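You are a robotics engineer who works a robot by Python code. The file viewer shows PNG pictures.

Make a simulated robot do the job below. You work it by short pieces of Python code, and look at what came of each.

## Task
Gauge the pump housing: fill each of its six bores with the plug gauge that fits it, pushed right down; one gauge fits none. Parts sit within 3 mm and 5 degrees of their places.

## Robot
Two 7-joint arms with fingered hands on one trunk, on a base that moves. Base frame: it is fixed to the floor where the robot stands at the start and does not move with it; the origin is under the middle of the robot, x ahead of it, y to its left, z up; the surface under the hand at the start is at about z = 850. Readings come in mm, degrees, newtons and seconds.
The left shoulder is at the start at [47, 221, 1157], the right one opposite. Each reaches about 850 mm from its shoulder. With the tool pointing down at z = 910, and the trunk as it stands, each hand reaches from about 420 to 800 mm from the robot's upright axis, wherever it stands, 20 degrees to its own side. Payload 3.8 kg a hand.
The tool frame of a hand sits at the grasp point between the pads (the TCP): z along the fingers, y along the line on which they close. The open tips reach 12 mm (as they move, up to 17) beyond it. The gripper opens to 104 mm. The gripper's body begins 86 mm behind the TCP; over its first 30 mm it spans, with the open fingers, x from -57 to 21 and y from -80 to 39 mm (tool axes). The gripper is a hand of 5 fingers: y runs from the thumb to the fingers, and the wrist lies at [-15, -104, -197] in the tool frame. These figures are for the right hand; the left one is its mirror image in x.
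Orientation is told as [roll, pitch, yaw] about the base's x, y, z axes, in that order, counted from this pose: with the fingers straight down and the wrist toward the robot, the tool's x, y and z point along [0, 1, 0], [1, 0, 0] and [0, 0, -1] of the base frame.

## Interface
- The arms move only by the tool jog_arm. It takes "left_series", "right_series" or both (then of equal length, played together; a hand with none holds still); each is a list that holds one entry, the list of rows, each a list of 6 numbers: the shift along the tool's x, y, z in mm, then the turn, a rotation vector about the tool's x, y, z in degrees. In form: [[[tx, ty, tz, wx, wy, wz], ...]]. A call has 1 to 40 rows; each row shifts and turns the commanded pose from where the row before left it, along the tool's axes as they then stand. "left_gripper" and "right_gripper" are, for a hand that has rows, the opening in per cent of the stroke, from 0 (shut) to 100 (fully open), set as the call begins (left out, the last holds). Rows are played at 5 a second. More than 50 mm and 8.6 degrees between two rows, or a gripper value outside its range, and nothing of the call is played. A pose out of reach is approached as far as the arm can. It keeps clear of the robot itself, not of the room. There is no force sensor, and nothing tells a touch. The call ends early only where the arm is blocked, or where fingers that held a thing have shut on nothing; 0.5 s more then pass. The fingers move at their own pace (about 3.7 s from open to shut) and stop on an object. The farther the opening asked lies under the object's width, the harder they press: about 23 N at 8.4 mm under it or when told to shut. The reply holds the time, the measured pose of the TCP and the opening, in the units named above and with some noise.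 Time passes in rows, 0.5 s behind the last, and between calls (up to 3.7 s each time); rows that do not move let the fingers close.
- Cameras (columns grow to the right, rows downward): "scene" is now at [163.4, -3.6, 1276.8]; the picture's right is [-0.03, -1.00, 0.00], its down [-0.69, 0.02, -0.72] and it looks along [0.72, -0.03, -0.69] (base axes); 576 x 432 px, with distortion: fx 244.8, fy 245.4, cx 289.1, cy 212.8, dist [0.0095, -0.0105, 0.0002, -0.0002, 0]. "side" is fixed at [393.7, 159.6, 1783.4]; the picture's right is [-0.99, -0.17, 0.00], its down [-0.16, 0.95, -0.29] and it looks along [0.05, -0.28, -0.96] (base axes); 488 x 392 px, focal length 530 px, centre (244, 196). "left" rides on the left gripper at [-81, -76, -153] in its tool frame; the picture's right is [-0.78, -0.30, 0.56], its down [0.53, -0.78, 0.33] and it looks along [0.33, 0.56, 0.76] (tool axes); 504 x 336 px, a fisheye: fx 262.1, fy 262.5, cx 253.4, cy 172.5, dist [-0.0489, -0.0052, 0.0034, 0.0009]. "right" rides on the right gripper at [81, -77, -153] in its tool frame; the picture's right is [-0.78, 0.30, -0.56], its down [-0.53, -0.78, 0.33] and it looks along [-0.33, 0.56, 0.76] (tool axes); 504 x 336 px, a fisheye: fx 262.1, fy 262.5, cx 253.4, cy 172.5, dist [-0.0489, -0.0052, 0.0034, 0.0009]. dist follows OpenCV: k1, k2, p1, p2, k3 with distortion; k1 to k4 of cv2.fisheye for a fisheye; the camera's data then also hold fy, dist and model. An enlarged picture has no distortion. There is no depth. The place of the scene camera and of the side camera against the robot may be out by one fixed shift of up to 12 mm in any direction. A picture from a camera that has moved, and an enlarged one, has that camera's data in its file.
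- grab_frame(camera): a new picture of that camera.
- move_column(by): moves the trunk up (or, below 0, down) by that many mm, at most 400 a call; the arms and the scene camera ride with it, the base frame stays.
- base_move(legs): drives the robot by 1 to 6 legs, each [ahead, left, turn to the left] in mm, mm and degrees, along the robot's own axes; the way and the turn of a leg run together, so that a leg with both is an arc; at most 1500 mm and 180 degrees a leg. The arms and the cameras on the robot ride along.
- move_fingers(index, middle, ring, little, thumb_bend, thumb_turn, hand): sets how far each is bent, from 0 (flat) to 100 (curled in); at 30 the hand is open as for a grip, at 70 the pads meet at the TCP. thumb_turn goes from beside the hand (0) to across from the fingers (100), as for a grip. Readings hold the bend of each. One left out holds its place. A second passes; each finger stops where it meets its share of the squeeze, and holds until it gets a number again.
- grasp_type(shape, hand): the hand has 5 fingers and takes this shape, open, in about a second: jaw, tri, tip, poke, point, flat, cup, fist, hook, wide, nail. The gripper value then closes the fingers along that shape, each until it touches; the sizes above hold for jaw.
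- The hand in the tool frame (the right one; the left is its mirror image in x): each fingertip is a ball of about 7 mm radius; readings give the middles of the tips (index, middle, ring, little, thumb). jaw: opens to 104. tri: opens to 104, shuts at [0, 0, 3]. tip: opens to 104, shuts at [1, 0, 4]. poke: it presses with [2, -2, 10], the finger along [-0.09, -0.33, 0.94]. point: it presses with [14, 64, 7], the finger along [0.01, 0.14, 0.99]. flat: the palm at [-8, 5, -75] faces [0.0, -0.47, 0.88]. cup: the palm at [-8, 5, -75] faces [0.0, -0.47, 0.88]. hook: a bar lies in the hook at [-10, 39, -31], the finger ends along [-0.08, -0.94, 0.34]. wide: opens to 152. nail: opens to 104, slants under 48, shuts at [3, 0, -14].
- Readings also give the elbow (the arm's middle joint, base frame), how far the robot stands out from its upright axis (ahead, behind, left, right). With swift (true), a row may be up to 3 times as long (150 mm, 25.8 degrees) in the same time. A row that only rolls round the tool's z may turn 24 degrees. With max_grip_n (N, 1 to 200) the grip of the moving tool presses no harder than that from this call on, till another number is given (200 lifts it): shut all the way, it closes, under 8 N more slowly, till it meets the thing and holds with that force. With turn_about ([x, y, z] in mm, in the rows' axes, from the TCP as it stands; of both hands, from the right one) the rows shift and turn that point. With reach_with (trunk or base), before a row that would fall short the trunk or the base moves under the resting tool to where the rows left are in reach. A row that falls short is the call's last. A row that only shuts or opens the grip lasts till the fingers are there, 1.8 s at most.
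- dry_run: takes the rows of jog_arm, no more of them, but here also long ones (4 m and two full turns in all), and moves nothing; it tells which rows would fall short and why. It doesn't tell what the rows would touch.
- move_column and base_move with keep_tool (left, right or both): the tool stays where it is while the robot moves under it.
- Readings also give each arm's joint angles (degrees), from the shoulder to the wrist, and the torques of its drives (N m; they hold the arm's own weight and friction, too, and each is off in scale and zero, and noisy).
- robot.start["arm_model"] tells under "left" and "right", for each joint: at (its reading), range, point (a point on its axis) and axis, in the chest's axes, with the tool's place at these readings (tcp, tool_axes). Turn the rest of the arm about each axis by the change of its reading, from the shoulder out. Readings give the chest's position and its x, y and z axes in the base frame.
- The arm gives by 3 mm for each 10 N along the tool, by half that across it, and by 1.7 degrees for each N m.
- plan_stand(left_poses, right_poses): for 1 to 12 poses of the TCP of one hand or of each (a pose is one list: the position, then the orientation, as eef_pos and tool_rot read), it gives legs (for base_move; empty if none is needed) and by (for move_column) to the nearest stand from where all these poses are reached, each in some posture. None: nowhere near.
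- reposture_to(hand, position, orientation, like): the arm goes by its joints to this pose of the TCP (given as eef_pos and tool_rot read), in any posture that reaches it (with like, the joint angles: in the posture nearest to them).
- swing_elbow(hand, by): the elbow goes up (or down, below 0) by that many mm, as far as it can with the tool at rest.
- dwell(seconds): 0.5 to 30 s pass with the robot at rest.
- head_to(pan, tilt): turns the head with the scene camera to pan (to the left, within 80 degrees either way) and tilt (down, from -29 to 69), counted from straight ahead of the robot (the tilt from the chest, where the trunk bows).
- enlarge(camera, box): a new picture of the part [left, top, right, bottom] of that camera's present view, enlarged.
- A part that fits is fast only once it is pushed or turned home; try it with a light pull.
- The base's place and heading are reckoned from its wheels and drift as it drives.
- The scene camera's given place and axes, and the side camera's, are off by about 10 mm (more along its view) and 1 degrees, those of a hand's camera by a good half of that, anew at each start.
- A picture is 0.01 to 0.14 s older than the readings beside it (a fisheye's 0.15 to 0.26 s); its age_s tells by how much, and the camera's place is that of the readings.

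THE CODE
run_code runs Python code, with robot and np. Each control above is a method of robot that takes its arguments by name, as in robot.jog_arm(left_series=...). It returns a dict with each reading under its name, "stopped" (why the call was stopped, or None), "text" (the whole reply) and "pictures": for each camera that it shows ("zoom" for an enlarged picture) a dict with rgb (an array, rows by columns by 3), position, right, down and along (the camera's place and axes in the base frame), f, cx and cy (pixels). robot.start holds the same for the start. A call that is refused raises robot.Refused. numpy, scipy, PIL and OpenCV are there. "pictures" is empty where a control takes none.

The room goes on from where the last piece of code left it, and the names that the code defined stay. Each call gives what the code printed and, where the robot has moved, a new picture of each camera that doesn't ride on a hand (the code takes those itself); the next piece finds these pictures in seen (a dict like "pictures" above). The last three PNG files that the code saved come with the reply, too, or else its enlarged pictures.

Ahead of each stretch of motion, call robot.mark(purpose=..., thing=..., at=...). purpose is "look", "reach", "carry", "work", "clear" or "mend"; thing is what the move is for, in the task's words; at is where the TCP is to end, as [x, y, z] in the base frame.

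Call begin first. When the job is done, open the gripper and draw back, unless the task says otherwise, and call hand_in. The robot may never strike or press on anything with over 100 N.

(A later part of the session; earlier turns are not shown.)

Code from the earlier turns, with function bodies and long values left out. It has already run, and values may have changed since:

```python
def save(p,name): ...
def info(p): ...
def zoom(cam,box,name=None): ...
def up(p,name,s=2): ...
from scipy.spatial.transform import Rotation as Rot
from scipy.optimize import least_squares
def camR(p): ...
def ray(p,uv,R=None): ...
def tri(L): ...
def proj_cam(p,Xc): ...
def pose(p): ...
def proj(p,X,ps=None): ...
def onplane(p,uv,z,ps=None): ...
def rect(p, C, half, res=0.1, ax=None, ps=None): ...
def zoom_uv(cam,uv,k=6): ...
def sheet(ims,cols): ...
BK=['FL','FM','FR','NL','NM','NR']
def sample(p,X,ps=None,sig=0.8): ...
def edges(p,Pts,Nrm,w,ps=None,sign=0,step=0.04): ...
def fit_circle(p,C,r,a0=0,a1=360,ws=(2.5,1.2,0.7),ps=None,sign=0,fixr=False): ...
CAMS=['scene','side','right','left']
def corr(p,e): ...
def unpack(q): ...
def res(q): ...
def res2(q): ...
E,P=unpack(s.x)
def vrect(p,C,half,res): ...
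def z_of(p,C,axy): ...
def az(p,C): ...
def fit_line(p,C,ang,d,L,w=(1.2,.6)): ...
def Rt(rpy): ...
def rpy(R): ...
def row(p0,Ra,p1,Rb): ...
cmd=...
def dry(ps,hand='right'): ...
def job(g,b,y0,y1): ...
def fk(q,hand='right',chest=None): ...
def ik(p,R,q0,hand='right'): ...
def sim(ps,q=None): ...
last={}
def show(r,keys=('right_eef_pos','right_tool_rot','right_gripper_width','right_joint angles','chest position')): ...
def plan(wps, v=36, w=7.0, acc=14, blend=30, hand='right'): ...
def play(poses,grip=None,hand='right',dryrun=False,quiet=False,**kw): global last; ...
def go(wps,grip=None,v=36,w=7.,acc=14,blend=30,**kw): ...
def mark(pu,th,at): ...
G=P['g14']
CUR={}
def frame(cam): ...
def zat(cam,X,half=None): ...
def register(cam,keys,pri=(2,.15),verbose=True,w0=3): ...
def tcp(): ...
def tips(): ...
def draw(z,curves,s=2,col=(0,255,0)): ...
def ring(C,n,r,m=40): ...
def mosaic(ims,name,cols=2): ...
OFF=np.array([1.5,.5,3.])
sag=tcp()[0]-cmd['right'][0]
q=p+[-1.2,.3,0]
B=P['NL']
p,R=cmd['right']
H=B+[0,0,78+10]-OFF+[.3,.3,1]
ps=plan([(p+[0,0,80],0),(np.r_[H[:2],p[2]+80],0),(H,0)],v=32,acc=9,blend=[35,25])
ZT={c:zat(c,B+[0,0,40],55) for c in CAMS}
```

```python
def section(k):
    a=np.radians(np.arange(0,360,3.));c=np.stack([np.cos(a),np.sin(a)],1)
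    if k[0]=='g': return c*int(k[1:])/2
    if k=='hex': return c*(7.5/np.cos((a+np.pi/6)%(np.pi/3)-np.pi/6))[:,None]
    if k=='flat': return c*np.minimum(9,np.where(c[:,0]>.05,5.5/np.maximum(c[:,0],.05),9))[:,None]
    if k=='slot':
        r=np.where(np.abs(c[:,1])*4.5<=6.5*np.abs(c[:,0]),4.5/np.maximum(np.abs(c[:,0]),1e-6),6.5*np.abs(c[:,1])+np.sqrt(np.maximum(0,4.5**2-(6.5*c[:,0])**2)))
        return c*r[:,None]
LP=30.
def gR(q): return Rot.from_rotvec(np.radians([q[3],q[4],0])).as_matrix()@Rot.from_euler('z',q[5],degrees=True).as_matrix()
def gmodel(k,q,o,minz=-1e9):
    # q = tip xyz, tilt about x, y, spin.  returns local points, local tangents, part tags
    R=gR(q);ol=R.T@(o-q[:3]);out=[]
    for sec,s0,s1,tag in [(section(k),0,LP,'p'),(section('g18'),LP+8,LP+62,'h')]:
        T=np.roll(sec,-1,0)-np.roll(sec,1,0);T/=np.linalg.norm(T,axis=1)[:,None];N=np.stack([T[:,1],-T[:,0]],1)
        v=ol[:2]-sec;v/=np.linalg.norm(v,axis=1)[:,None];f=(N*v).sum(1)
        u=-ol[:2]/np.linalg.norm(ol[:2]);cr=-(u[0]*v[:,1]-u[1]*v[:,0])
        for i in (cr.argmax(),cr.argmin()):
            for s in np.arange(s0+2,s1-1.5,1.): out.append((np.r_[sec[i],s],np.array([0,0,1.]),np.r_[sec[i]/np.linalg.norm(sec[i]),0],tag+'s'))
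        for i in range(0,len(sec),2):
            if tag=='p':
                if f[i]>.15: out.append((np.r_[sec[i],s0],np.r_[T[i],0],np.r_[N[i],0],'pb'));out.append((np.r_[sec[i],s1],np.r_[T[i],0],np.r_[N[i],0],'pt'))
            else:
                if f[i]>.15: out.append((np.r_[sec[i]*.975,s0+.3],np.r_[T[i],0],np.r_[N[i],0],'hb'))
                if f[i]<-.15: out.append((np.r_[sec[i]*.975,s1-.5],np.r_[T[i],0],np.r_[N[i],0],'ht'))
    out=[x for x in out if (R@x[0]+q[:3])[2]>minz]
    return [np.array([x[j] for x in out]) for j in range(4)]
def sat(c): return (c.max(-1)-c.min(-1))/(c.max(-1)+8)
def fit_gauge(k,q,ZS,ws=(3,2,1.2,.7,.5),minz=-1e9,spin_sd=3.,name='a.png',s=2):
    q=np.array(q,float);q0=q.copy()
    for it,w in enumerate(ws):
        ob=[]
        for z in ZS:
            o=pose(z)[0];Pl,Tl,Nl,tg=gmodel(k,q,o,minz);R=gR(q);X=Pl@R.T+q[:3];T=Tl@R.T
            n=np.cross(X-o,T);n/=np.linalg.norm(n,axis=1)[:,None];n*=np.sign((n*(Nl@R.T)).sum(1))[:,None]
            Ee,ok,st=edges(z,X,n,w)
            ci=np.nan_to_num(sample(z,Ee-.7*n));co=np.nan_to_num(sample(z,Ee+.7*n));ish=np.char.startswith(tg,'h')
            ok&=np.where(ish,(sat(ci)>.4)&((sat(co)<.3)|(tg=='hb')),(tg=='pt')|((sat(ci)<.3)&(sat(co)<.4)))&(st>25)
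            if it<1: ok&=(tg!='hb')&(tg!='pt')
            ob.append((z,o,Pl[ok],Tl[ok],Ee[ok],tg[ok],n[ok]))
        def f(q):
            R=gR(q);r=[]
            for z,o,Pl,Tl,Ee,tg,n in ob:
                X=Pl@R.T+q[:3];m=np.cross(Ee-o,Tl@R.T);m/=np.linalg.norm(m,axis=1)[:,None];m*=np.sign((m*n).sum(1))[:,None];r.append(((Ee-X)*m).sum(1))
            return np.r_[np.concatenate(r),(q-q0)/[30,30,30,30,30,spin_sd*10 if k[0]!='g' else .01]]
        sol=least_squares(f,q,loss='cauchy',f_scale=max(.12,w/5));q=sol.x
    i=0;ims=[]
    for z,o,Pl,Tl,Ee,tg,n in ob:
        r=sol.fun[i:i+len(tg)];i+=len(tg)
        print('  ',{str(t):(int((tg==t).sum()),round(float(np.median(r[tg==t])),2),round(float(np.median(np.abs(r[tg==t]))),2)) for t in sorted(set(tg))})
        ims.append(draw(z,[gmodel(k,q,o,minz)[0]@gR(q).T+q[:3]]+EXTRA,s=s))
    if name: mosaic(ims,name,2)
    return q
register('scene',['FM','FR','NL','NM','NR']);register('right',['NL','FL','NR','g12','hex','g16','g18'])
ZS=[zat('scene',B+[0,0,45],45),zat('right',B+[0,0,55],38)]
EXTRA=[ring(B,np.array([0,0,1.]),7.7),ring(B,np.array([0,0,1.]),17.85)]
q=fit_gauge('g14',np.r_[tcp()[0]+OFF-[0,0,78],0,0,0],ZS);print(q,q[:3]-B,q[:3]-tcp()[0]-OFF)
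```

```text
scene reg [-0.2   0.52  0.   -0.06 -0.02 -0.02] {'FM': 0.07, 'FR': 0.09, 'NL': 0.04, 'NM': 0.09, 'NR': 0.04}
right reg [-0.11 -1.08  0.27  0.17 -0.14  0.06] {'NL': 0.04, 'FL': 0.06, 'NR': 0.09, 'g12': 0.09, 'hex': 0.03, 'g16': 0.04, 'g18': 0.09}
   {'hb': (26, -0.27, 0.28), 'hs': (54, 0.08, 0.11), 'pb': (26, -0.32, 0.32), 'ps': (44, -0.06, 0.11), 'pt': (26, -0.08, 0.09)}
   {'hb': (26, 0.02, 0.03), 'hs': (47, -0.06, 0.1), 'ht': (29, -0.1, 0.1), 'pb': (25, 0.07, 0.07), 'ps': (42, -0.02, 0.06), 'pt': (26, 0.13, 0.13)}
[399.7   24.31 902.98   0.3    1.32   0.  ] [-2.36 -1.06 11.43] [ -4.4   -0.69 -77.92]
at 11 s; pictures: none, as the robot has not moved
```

View /workdir/runs/start0/a.png

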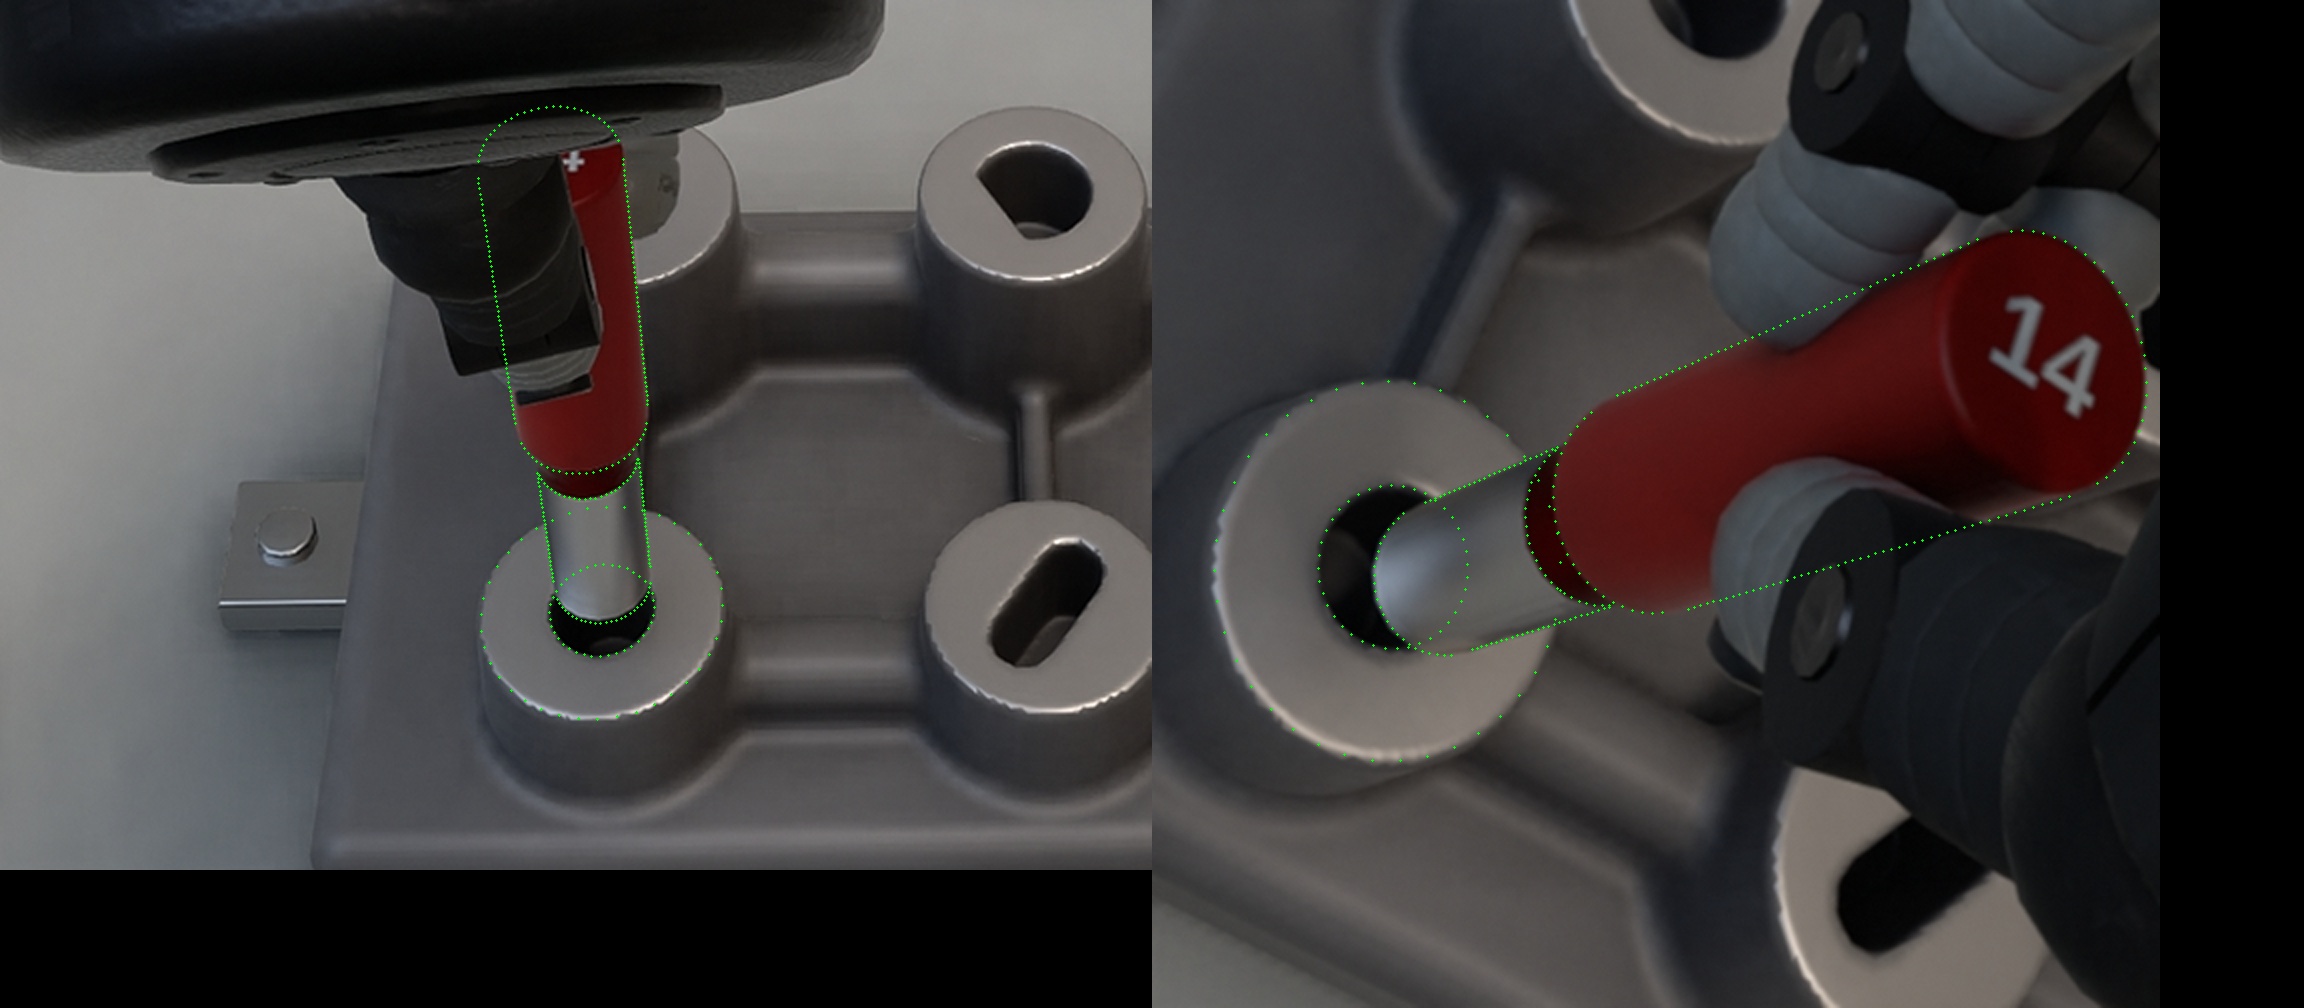

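```python
def target(q,B,h,spin=None):
    # TCP pose that puts the gauge upright with its tip h over B
    p,R=tcp();Rd=gR(np.r_[0,0,0,0,0,q[5] if spin is None else spin])@gR(q).T
    return B+[0,0,h]+Rd@(p+OFF-q[:3])-OFF,Rd@R
def pred(q,ref):
    p,R=tcp();Rd=R@ref[1].T;Rg=Rd@gR(q);z=Rg[:,2];ax=np.cross([0,0,1.],z);tl=np.degrees(ax)
    sp=Rot.from_matrix(Rot.from_rotvec(ax).as_matrix().T@Rg).as_rotvec()[2]
    return np.r_[p+OFF+Rd@(q[:3]-OFF-ref[0]),tl[:2],np.degrees(sp)]
def glide(p1,R1,n,hold=0):
    p,R=cmd['right'];rv=Rot.from_matrix(R1@R.T).as_rotvec()
    return [(p+(p1-p)*t,Rot.from_rotvec(rv*t).as_matrix()@R) for t in list(np.arange(1,n+1)/n)+[1]*hold]
def measure(k,b,q,sk,rk,minz=-1e9,ws=(3,2,1.2,.7,.5),more={}):
    global EXTRA,ZS,ref
    B=P[b];register('scene',sk);register('right',rk)
    C=q[:3]+[0,0,38]
    ZS=[zat('scene',C,45),zat('right',C+[0,0,8],38)]
    for c,ks in more.items(): register(c,ks);ZS.append(zat(c,C,40))
    EXTRA=[ring(B,np.array([0,0,1.]),17.85)]
    q=fit_gauge(k,q,ZS,ws=ws,minz=minz,s=1.6);ref=tcp()
    print('tip-bore',q[:3]-B,'tilt,spin',q[3:],'tip in tool',(q[:3]-ref[0]-OFF)@ref[1],'meas-cmd',ref[0]-cmd['right'][0]);return q
ref=tcp()
play(glide(*target(q,B,2.5),2,2))
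q=measure('g14','NL',pred(q,ref),['FM','FR','NL','NM','NR'],['NL','FL','NR','g12','hex','g16','g18'])
print(last['right_fingertips'],last['right_joint torques'])
```

```text
rows 4 cmd [403.16  25.97 969.04] [-0.3  -1.33 -0.1 ]
t 11.6 stopped None | eef_pos [402.8, 24.5, 968.9] | tool_rot [0.0, -1.5, 0.0] | gripper_width 8.1 | joint angles [93.8, 24.8, -85.7, 125.7, -129.6, 100.0, -84.2] | chest position [7.3, -0.4, 1161.6]
scene reg [-0.06  0.57 -0.08 -0.07 -0.02 -0.03] {'FM': 0.08, 'FR': 0.1, 'NL': 0.04, 'NM': 0.09, 'NR': 0.04}
right reg [-0.71 -2.18 -0.84  0.18 -0.13 -0.04] {'NL': 0.04, 'FL': 0.1, 'NR': 0.08, 'g12': 0.07, 'hex': 0.04, 'g16': 0.03, 'g18': 0.05}
   {'hb': (26, 0.25, 0.25), 'hs': (24, -0.1, 0.1), 'pb': (26, -0.01, 0.04), 'ps': (49, -0.07, 0.07), 'pt': (26, 0.31, 0.31)}
   {'hb': (15, -0.35, 0.35), 'hs': (48, -0.09, 0.09), 'ht': (29, 0.1, 0.15), 'pb': (6, -0.23, 0.37), 'ps': (50, -0.08, 0.1), 'pt': (22, -0.44, 0.44)}
tip-bore [ 1.45 -0.1   3.74] tilt,spin [0.67 0.23 0.1 ] tip in tool [ 0.28 -2.79 76.57] meas-cmd [-0.36 -1.47 -0.14]
[[8.8, 9.1, 3.9], [-10.0, 12.3, 2.9], [-24.4, -4.5, -64.8], [-36.7, -5.7, -70.7], [-0.4, -11.8, 2.4]] [14.39, -1.4, 7.64, 0.06, -0.78, 0.13, 0.22]
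at 12 s; pictures: scene, side, a.png
```

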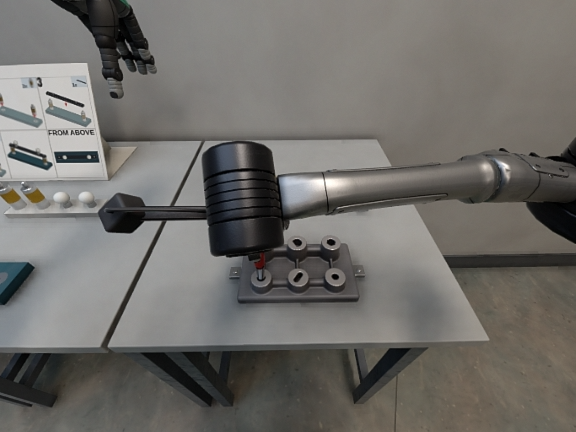

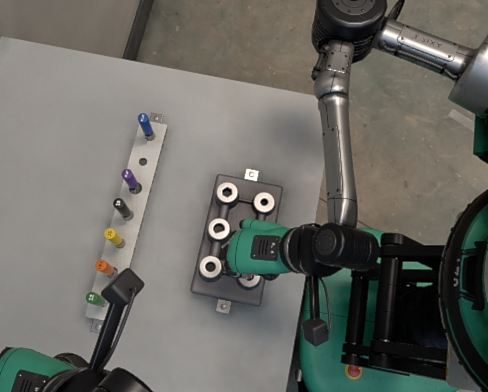

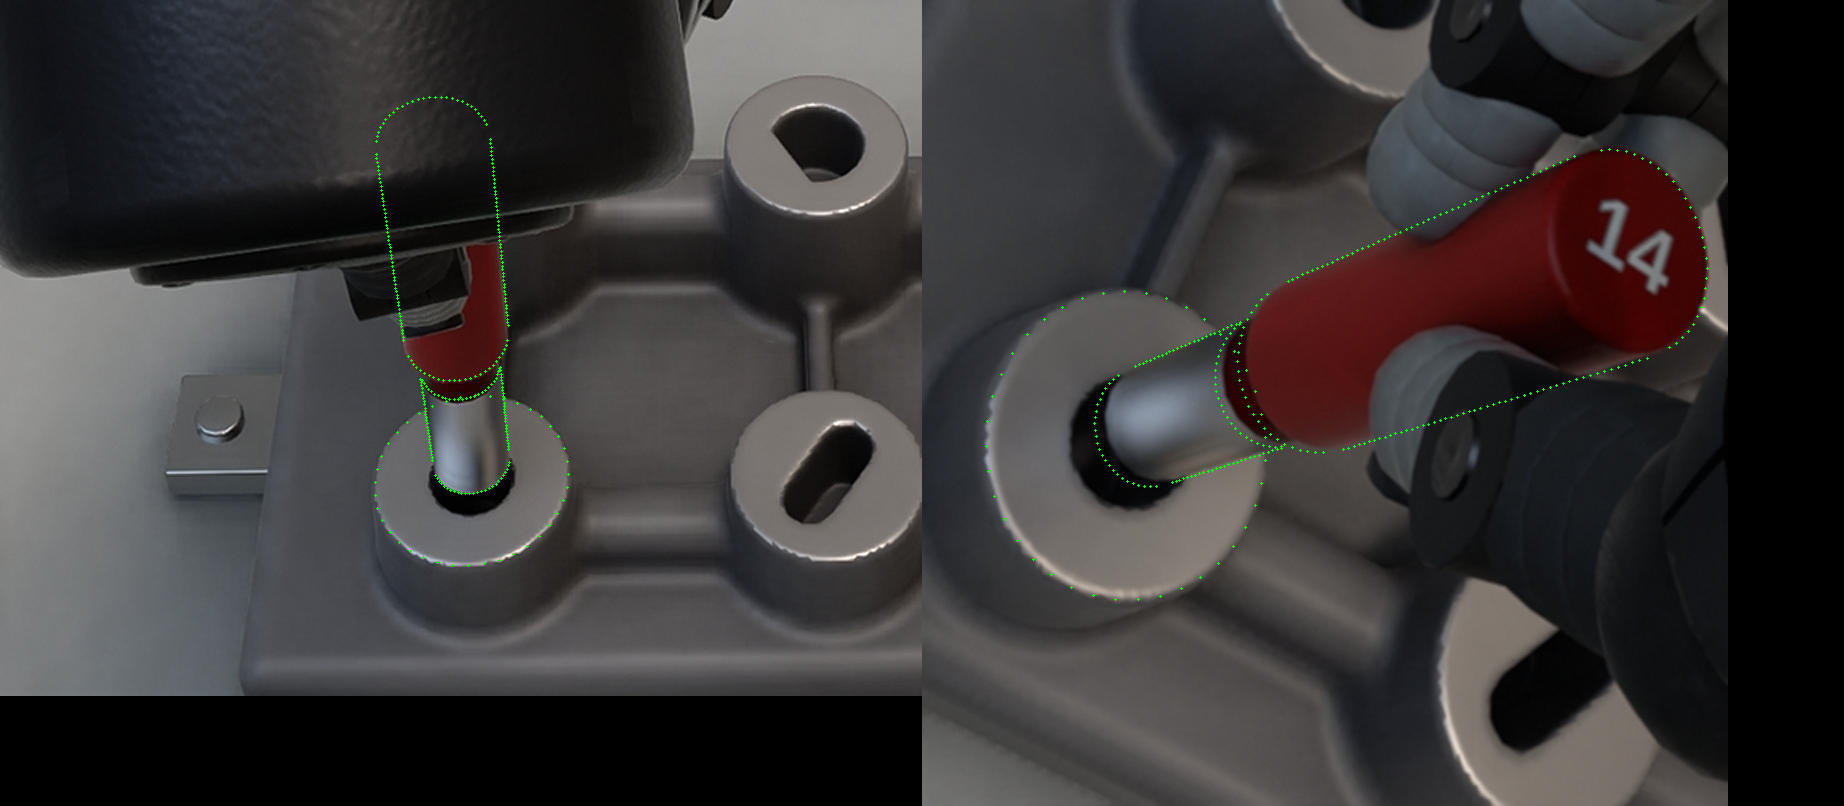

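```python
q=fit_gauge('g14',q,ZS,ws=(1.5,1.5,1.2,1,.8,.7,.5,.5),s=1.6);print(q[:3]-B,q[3:],(q[:3]-ref[0]-OFF)@ref[1])
def incam(q):
    o,R=CUR['right']['cpose'];return (q[:3]-o)@R,R.T@gR(q)
def R2q(X,Rg):
    z=Rg[:,2];ax=np.cross([0,0,1.],z);sp=Rot.from_matrix(Rot.from_rotvec(ax).as_matrix().T@Rg).as_rotvec()[2]
    return np.r_[X,np.degrees(ax[:2]),np.degrees(sp)]
def fromcam(g):
    o,R=CUR['right']['cpose'];return R2q(o+R@g[0],R@g[1])
gc=incam(q);print(gc[0])
```

```text
{'hb': (26, 0.09, 0.1), 'hs': (24, -0.01, 0.03), 'pb': (26, -0.09, 0.09), 'ps': (50, -0.08, 0.09), 'pt': (26, 0.17, 0.17)}
   {'hb': (14, -0.39, 0.39), 'hs': (49, -0.07, 0.08), 'ht': (29, 0.44, 0.44), 'pb': (6, -0.22, 0.31), 'ps': (51, -0.12, 0.15), 'pt': (19, -0.53, 0.53)}
[ 1.58 -0.12  3.43] [ 0.56 -0.04  0.1 ] [ 0.25 -2.67 76.89]
[-42.24  63.46 242.84]
at 12 s; pictures: a.png
```

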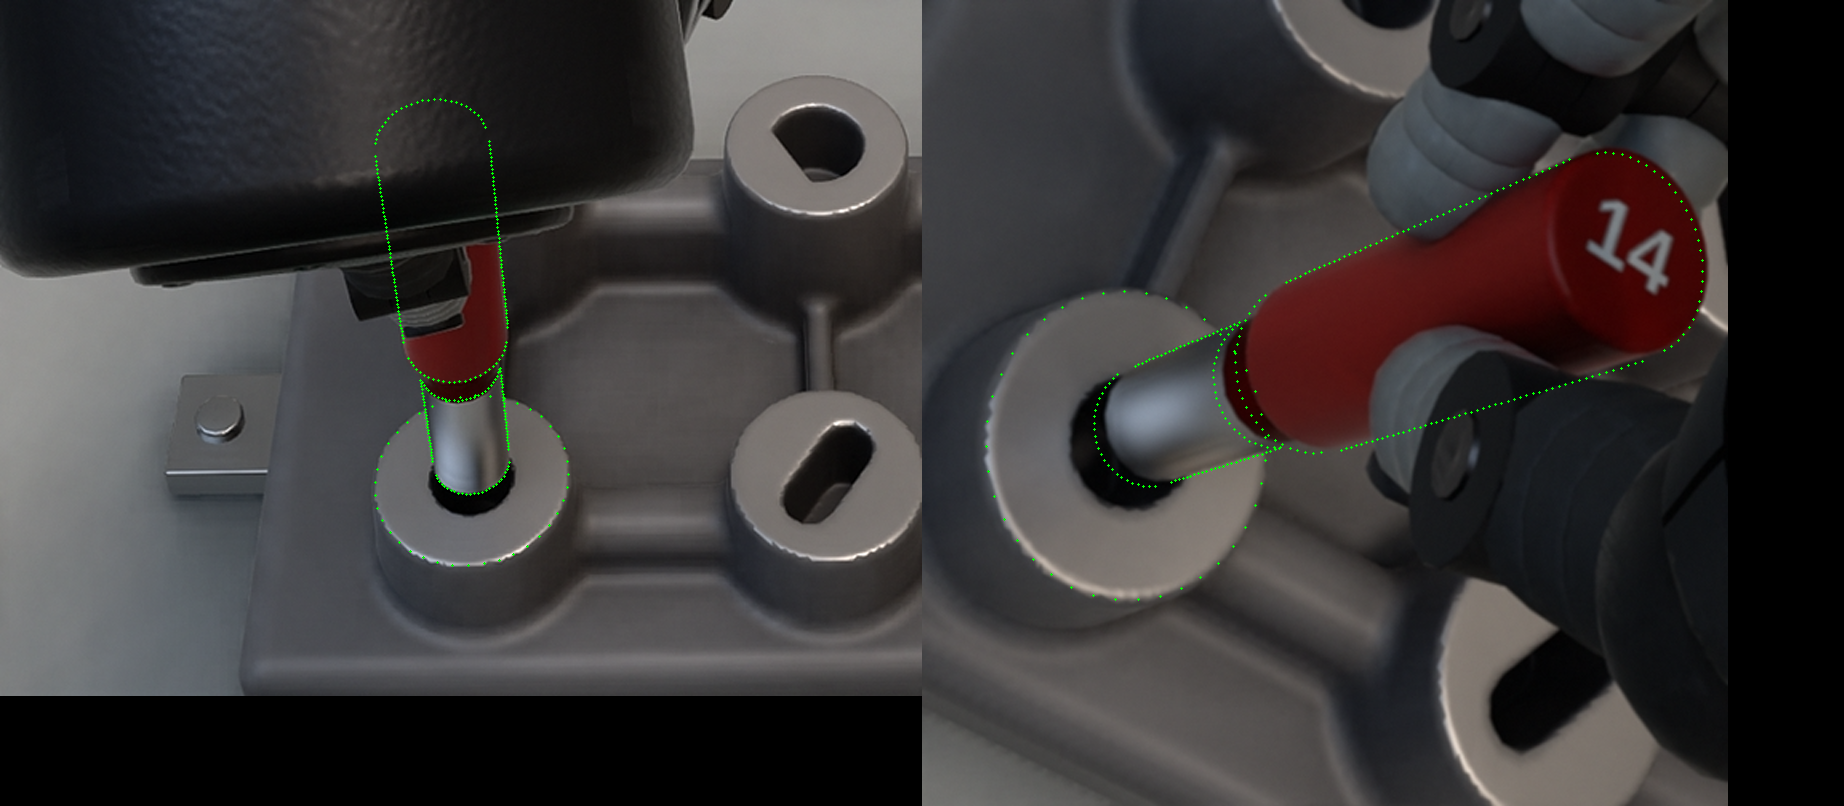

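```python
def wait(t):
    global last
    last=robot.dwell(seconds=t);show(last)
wait(1.0)
q=measure('g14','NL',pred(q,ref),['FM','FR','NL','NM','NR'],['NL','FL','NR','g12','hex','g16','g18']);print(incam(q)[0])
```

```text
t 12.6 stopped None | eef_pos [402.9, 24.4, 968.9] | tool_rot [0.0, -1.5, 0.0] | gripper_width 8.1 | joint angles [93.8, 24.8, -85.7, 125.7, -129.5, 100.0, -84.2] | chest position [7.4, -0.4, 1161.6]
scene reg [-0.07  0.56  0.01 -0.06 -0.02 -0.04] {'FM': 0.08, 'FR': 0.1, 'NL': 0.03, 'NM': 0.08, 'NR': 0.04}
right reg [-1.36 -1.03 -1.49  0.17 -0.14  0.  ] {'NL': 0.08, 'FL': 0.05, 'NR': 0.06, 'g12': 0.06, 'hex': 0.03, 'g16': 0.03, 'g18': 0.04}
   {'hb': (26, -0.07, 0.1), 'hs': (27, 0.07, 0.11), 'pb': (26, -0.2, 0.21), 'ps': (51, -0.07, 0.13), 'pt': (26, 0.09, 0.09)}
   {'hb': (26, -0.06, 0.06), 'hs': (47, -0.06, 0.06), 'ht': (29, -0.06, 0.1), 'pb': (26, -0.06, 0.06), 'ps': (47, -0.02, 0.06), 'pt': (26, 0.06, 0.06)}
tip-bore [ 2.26 -0.26  2.3 ] tilt,spin [ 0.31 -0.19  0.1 ] tip in tool [ 0.21 -2.12 78.03] meas-cmd [-0.26 -1.57 -0.14]
[-41.23  63.3  244.3 ]
at 13 s; pictures: scene, side, a.png
```

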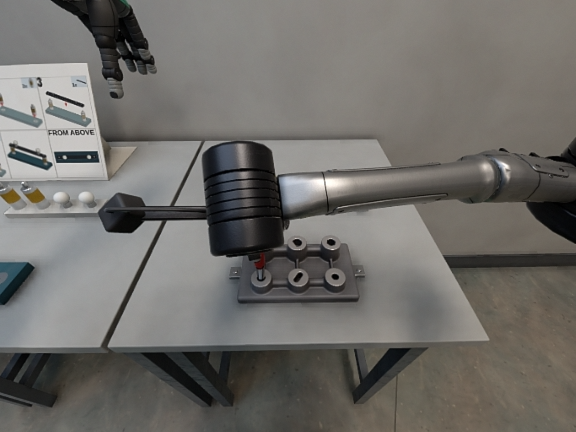

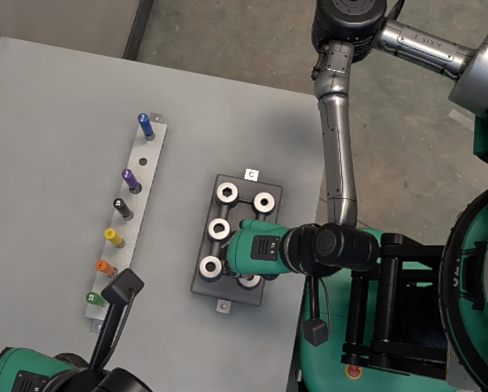

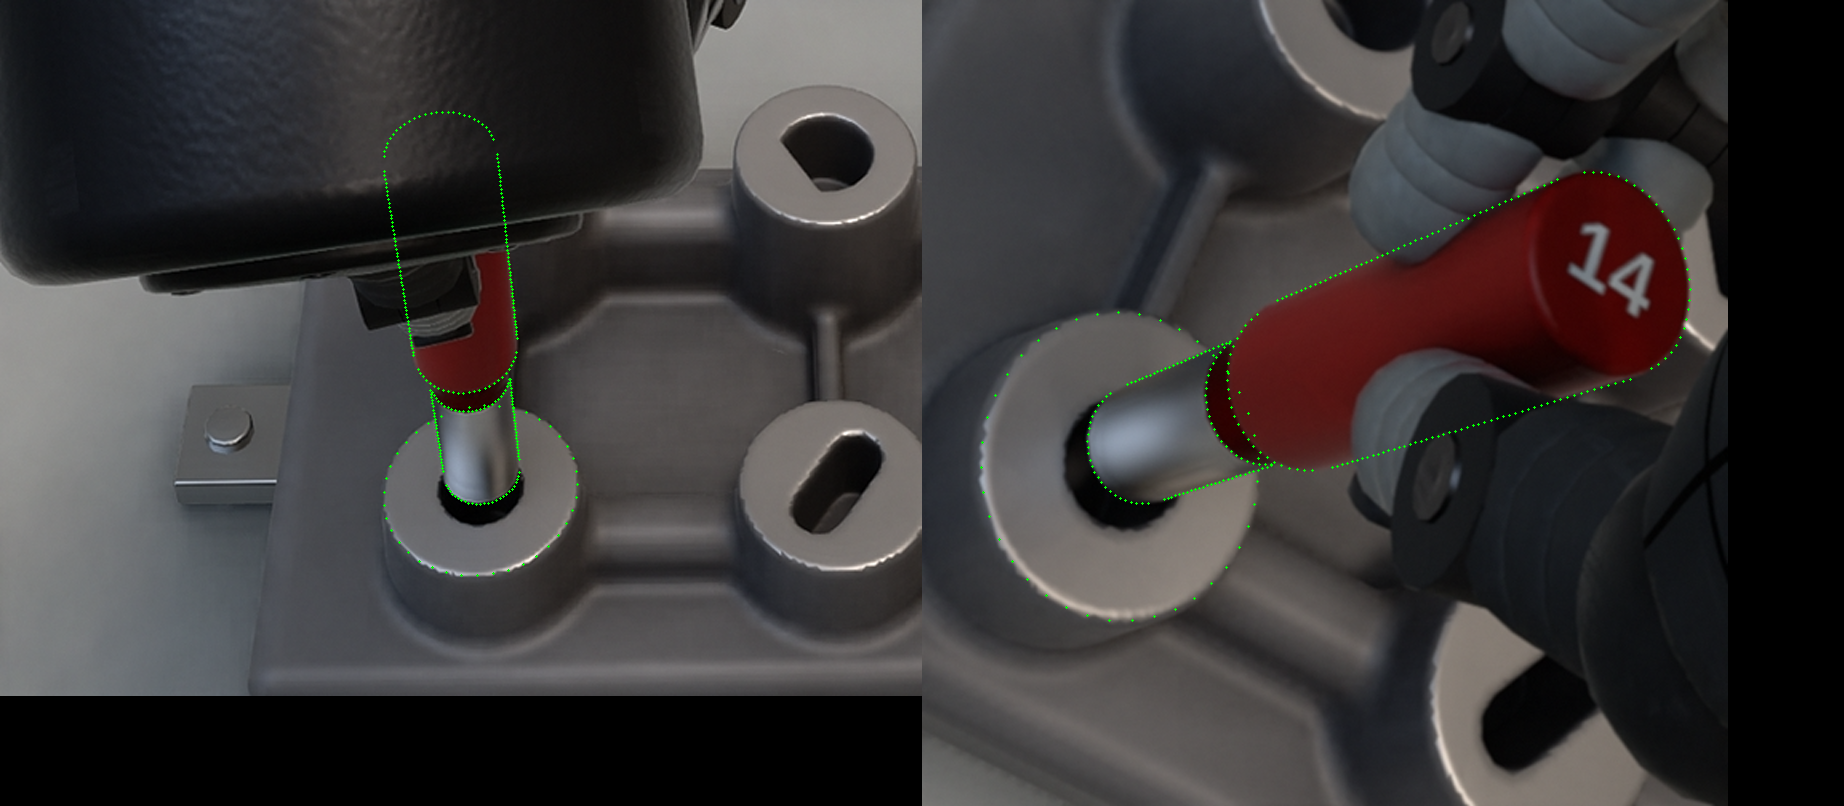

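```python
def nudge(d,n=1,hold=4,rv=(0,0,0),about=None,**kw):
    p,R=cmd['right'];Rd=Rot.from_rotvec(np.radians(rv)).as_matrix()
    arm=np.zeros(3) if about is None else tcp()[0]+OFF-about
    return play(glide(p+np.array(d,float)+Rd@arm-arm,Rd@R,n,hold),**kw)
SK,RK=['FM','FR','NL','NM','NR'],['NL','FL','NR','g12','hex','g16','g18']
nudge([-2.2,.26,-.8])
q=measure('g14','NL',pred(q,ref),SK,RK);print(incam(q)[0])
```

```text
rows 5 cmd [400.96  26.23 968.24] [-0.3  -1.33 -0.1 ]
t 13.7 stopped None | eef_pos [400.4, 25.1, 968.2] | tool_rot [0.0, -1.5, 0.0] | gripper_width 8.1 | joint angles [93.7, 24.7, -85.8, 126.0, -129.6, 100.2, -83.9] | chest position [7.4, -0.4, 1161.6]
scene reg [-0.11  0.6   0.02 -0.07 -0.02 -0.04] {'FM': 0.08, 'FR': 0.1, 'NL': 0.03, 'NM': 0.08, 'NR': 0.04}
right reg [-0.29  0.19 -0.96  0.21 -0.08 -0.01] {'NL': 0.19, 'FL': 0.16, 'NR': 0.06, 'g12': 0.15, 'hex': 0.03, 'g16': 0.02, 'g18': 0.07}
   {'hb': (26, -0.06, 0.06), 'hs': (21, 0.06, 0.06), 'pb': (26, -0.26, 0.26), 'ps': (49, -0.02, 0.14), 'pt': (26, 0.08, 0.1)}
   {'hb': (26, -0.02, 0.02), 'hs': (48, -0.06, 0.1), 'ht': (29, -0.02, 0.06), 'pb': (26, -0.02, 0.02), 'ps': (48, -0.0, 0.02), 'pt': (26, 0.08, 0.08)}
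tip-bore [ 0.25 -0.11  1.43] tilt,spin [ 0.34 -0.    0.1 ] tip in tool [-0.34 -1.64 78.21] meas-cmd [-0.56 -1.13 -0.04]
[-41.27  63.48 244.66]
at 14 s; pictures: scene, side, a.png
```

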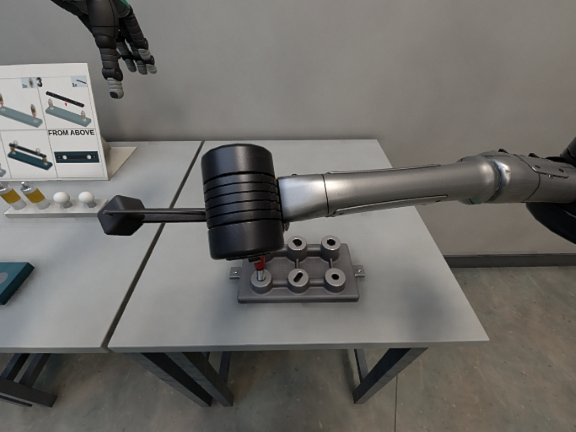

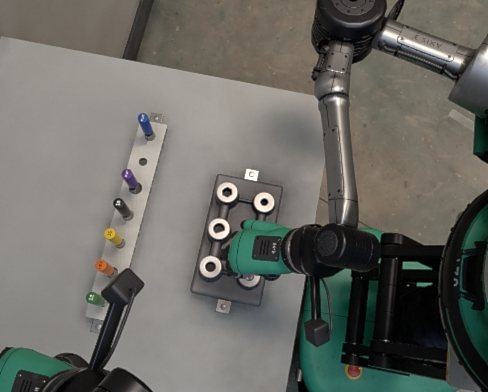

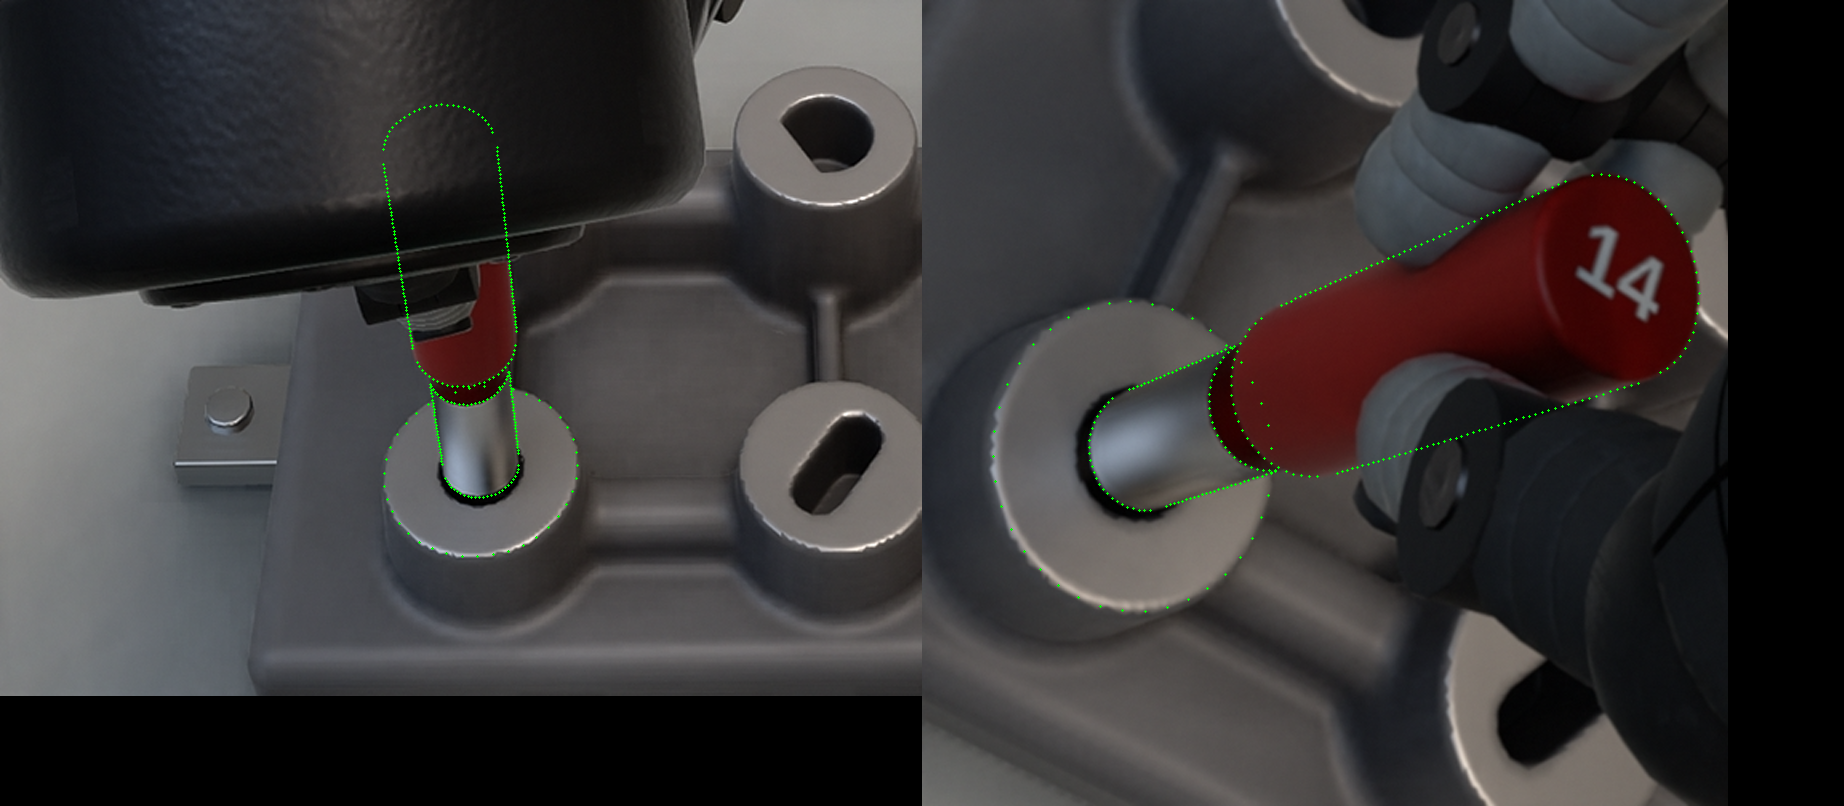

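```python
mark('work','plug gauge 14',B+[0,0,58]-OFF)
nudge([-.2,.1,-7],n=4,hold=2)
print(last['right_fingertips'],last['right_joint torques'])
q=measure('g14','NL',pred(q,ref),SK,RK,minz=B[2]+1.5);print(incam(q)[0])
```

```text
rows 6 cmd [400.76  26.33 961.24] [-0.3  -1.33 -0.1 ]
t 15.0 stopped None | eef_pos [400.5, 25.7, 966.5] | tool_rot [0.1, -1.7, 0.0] | gripper_width 8.8 | joint angles [93.5, 24.7, -86.1, 126.0, -130.2, 99.9, -83.7] | chest position [7.1, -0.1, 1161.0]
[[8.5, 7.2, 2.7], [-10.0, 12.3, 2.9], [-24.4, -4.5, -64.8], [-36.7, -5.7, -70.7], [-1.0, -13.1, 2.0]] [11.56, -1.06, 4.39, 0.17, 0.19, -0.08, 0.15]
scene reg [-0.23  0.57 -0.05 -0.06 -0.03 -0.03] {'FM': 0.06, 'FR': 0.09, 'NL': 0.04, 'NM': 0.08, 'NR': 0.05}
right reg [-0.2  -0.16 -0.67  0.17 -0.02 -0.02] {'NL': 0.08, 'FL': 0.06, 'NR': 0.07, 'g12': 0.09, 'hex': 0.02, 'g16': 0.04, 'g18': 0.06}
   {'hb': (27, -0.17, 0.19), 'hs': (19, 0.13, 0.13), 'ps': (49, -0.05, 0.07), 'pt': (27, -0.02, 0.03)}
   {'hb': (25, -0.05, 0.05), 'hs': (46, -0.09, 0.1), 'ht': (29, -0.07, 0.11), 'ps': (47, -0.02, 0.06), 'pt': (26, 0.06, 0.06)}
tip-bore [0.41 2.15 0.39] tilt,spin [ 2.2  -0.91  0.11] tip in tool [ 1.19 -1.83 77.54] meas-cmd [-0.26 -0.63  5.26]
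[-42.26  61.93 243.25]
at 15 s; pictures: scene, side, a.png
```

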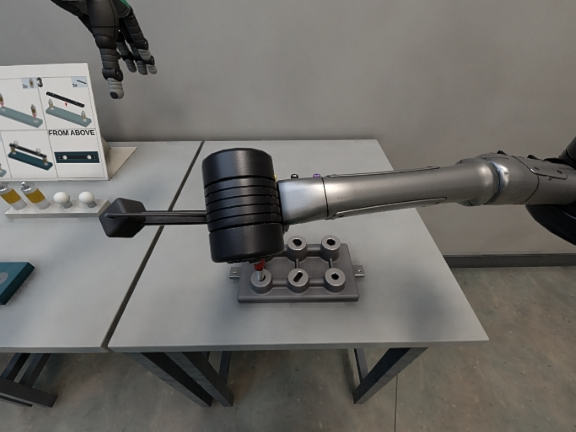

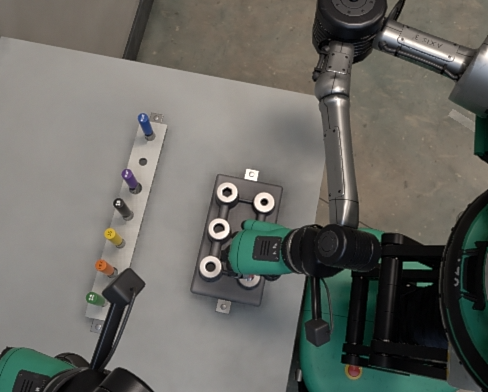

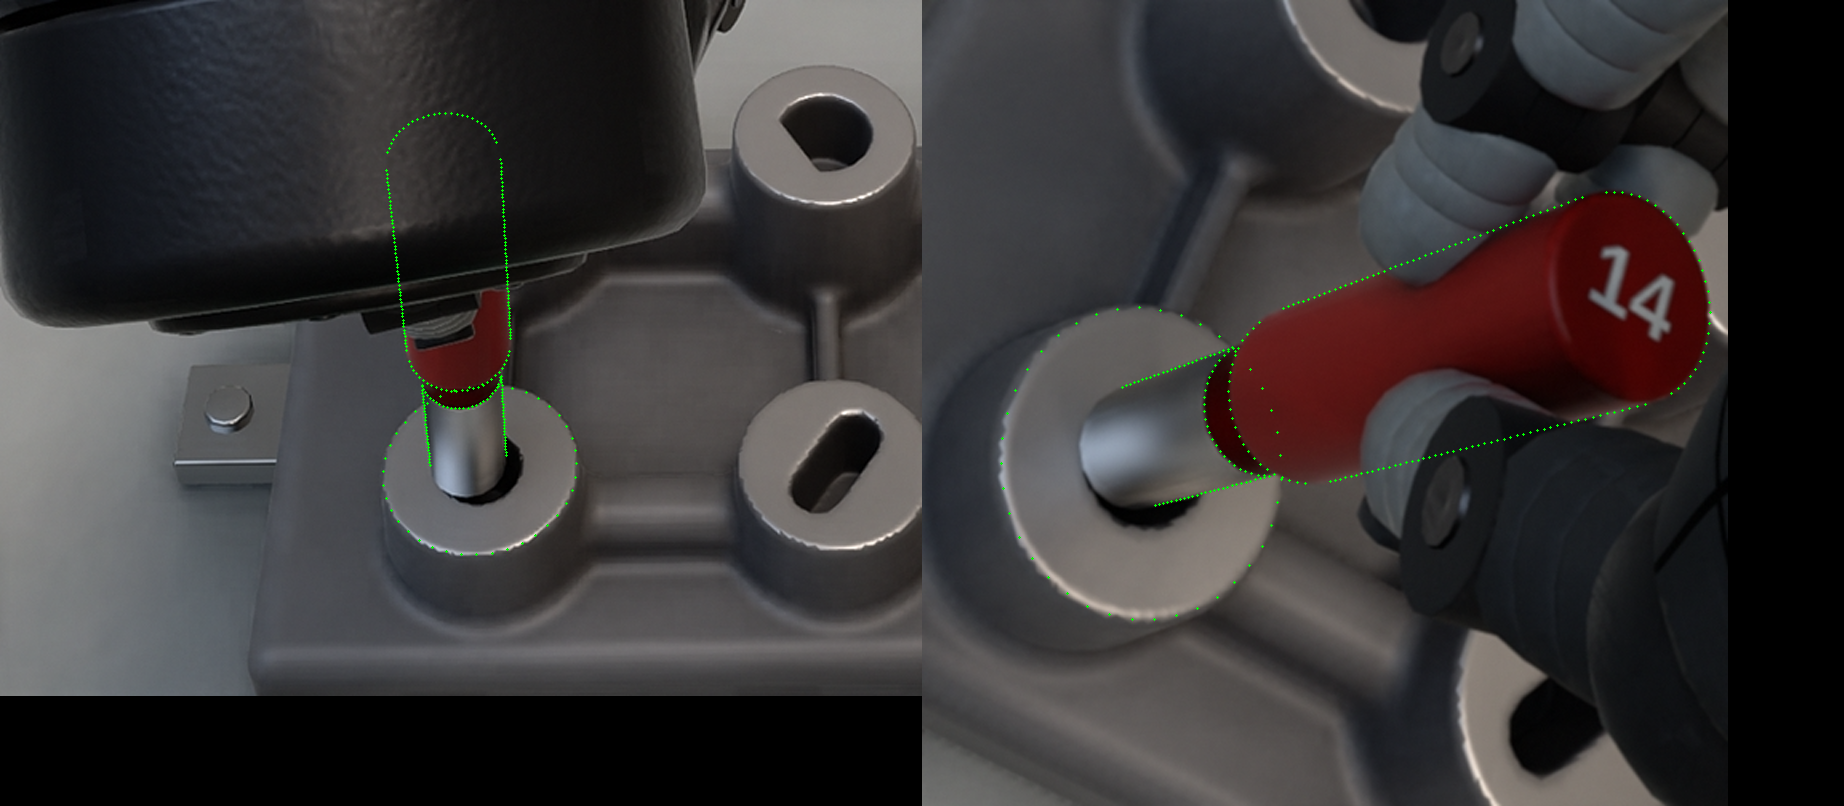

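```python
mark('mend','plug gauge 14',cmd['right'][0]+[0,0,5.5])
nudge([0,-.4,5.6],n=2,hold=4)
print(last['right_fingertips'],last['right_joint torques'])
q=measure('g14','NL',pred(q,ref),SK,RK);print(incam(q)[0])
```

```text
rows 6 cmd [400.76  25.93 966.84] [-0.3  -1.33 -0.1 ]
t 16.4 stopped None | eef_pos [400.0, 25.4, 967.0] | tool_rot [0.0, -1.5, 0.0] | gripper_width 8.8 | joint angles [93.6, 24.8, -86.0, 126.1, -129.8, 100.1, -83.7] | chest position [8.8, 0.5, 1161.8]
[[8.0, 8.3, 4.9], [-10.7, 11.2, 4.6], [-25.4, -4.3, -66.0], [-36.7, -5.7, -70.7], [1.0, -12.9, 2.8]] [14.24, -1.11, 7.55, 0.21, -0.79, 0.03, 0.17]
scene reg [-0.09  0.58 -0.01 -0.07 -0.01 -0.03] {'FM': 0.08, 'FR': 0.1, 'NL': 0.03, 'NM': 0.09, 'NR': 0.04}
right reg [ 1.1  -1.55 -1.42  0.25 -0.06 -0.04] {'NL': 0.01, 'FL': 0.13, 'NR': 0.09, 'g12': 0.01, 'hex': 0.02, 'g16': 0.03, 'g18': 0.03}
   {'hb': (26, -0.1, 0.1), 'hs': (18, 0.06, 0.06), 'pb': (26, 0.08, 0.22), 'ps': (51, -0.02, 0.18), 'pt': (26, 0.06, 0.06)}
   {'hb': (25, -0.1, 0.1), 'hs': (46, -0.1, 0.1), 'ht': (29, -0.05, 0.05), 'pb': (26, -0.02, 0.06), 'ps': (46, -0.02, 0.02), 'pt': (26, 0.02, 0.06)}
tip-bore [-0.51 -0.77  0.67] tilt,spin [ 0.1  -0.78  0.1 ] tip in tool [-1.3  -1.98 77.76] meas-cmd [-0.76 -0.53  0.16]
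[-40.79  63.31 244.34]
at 16 s; pictures: scene, side, a.png
```

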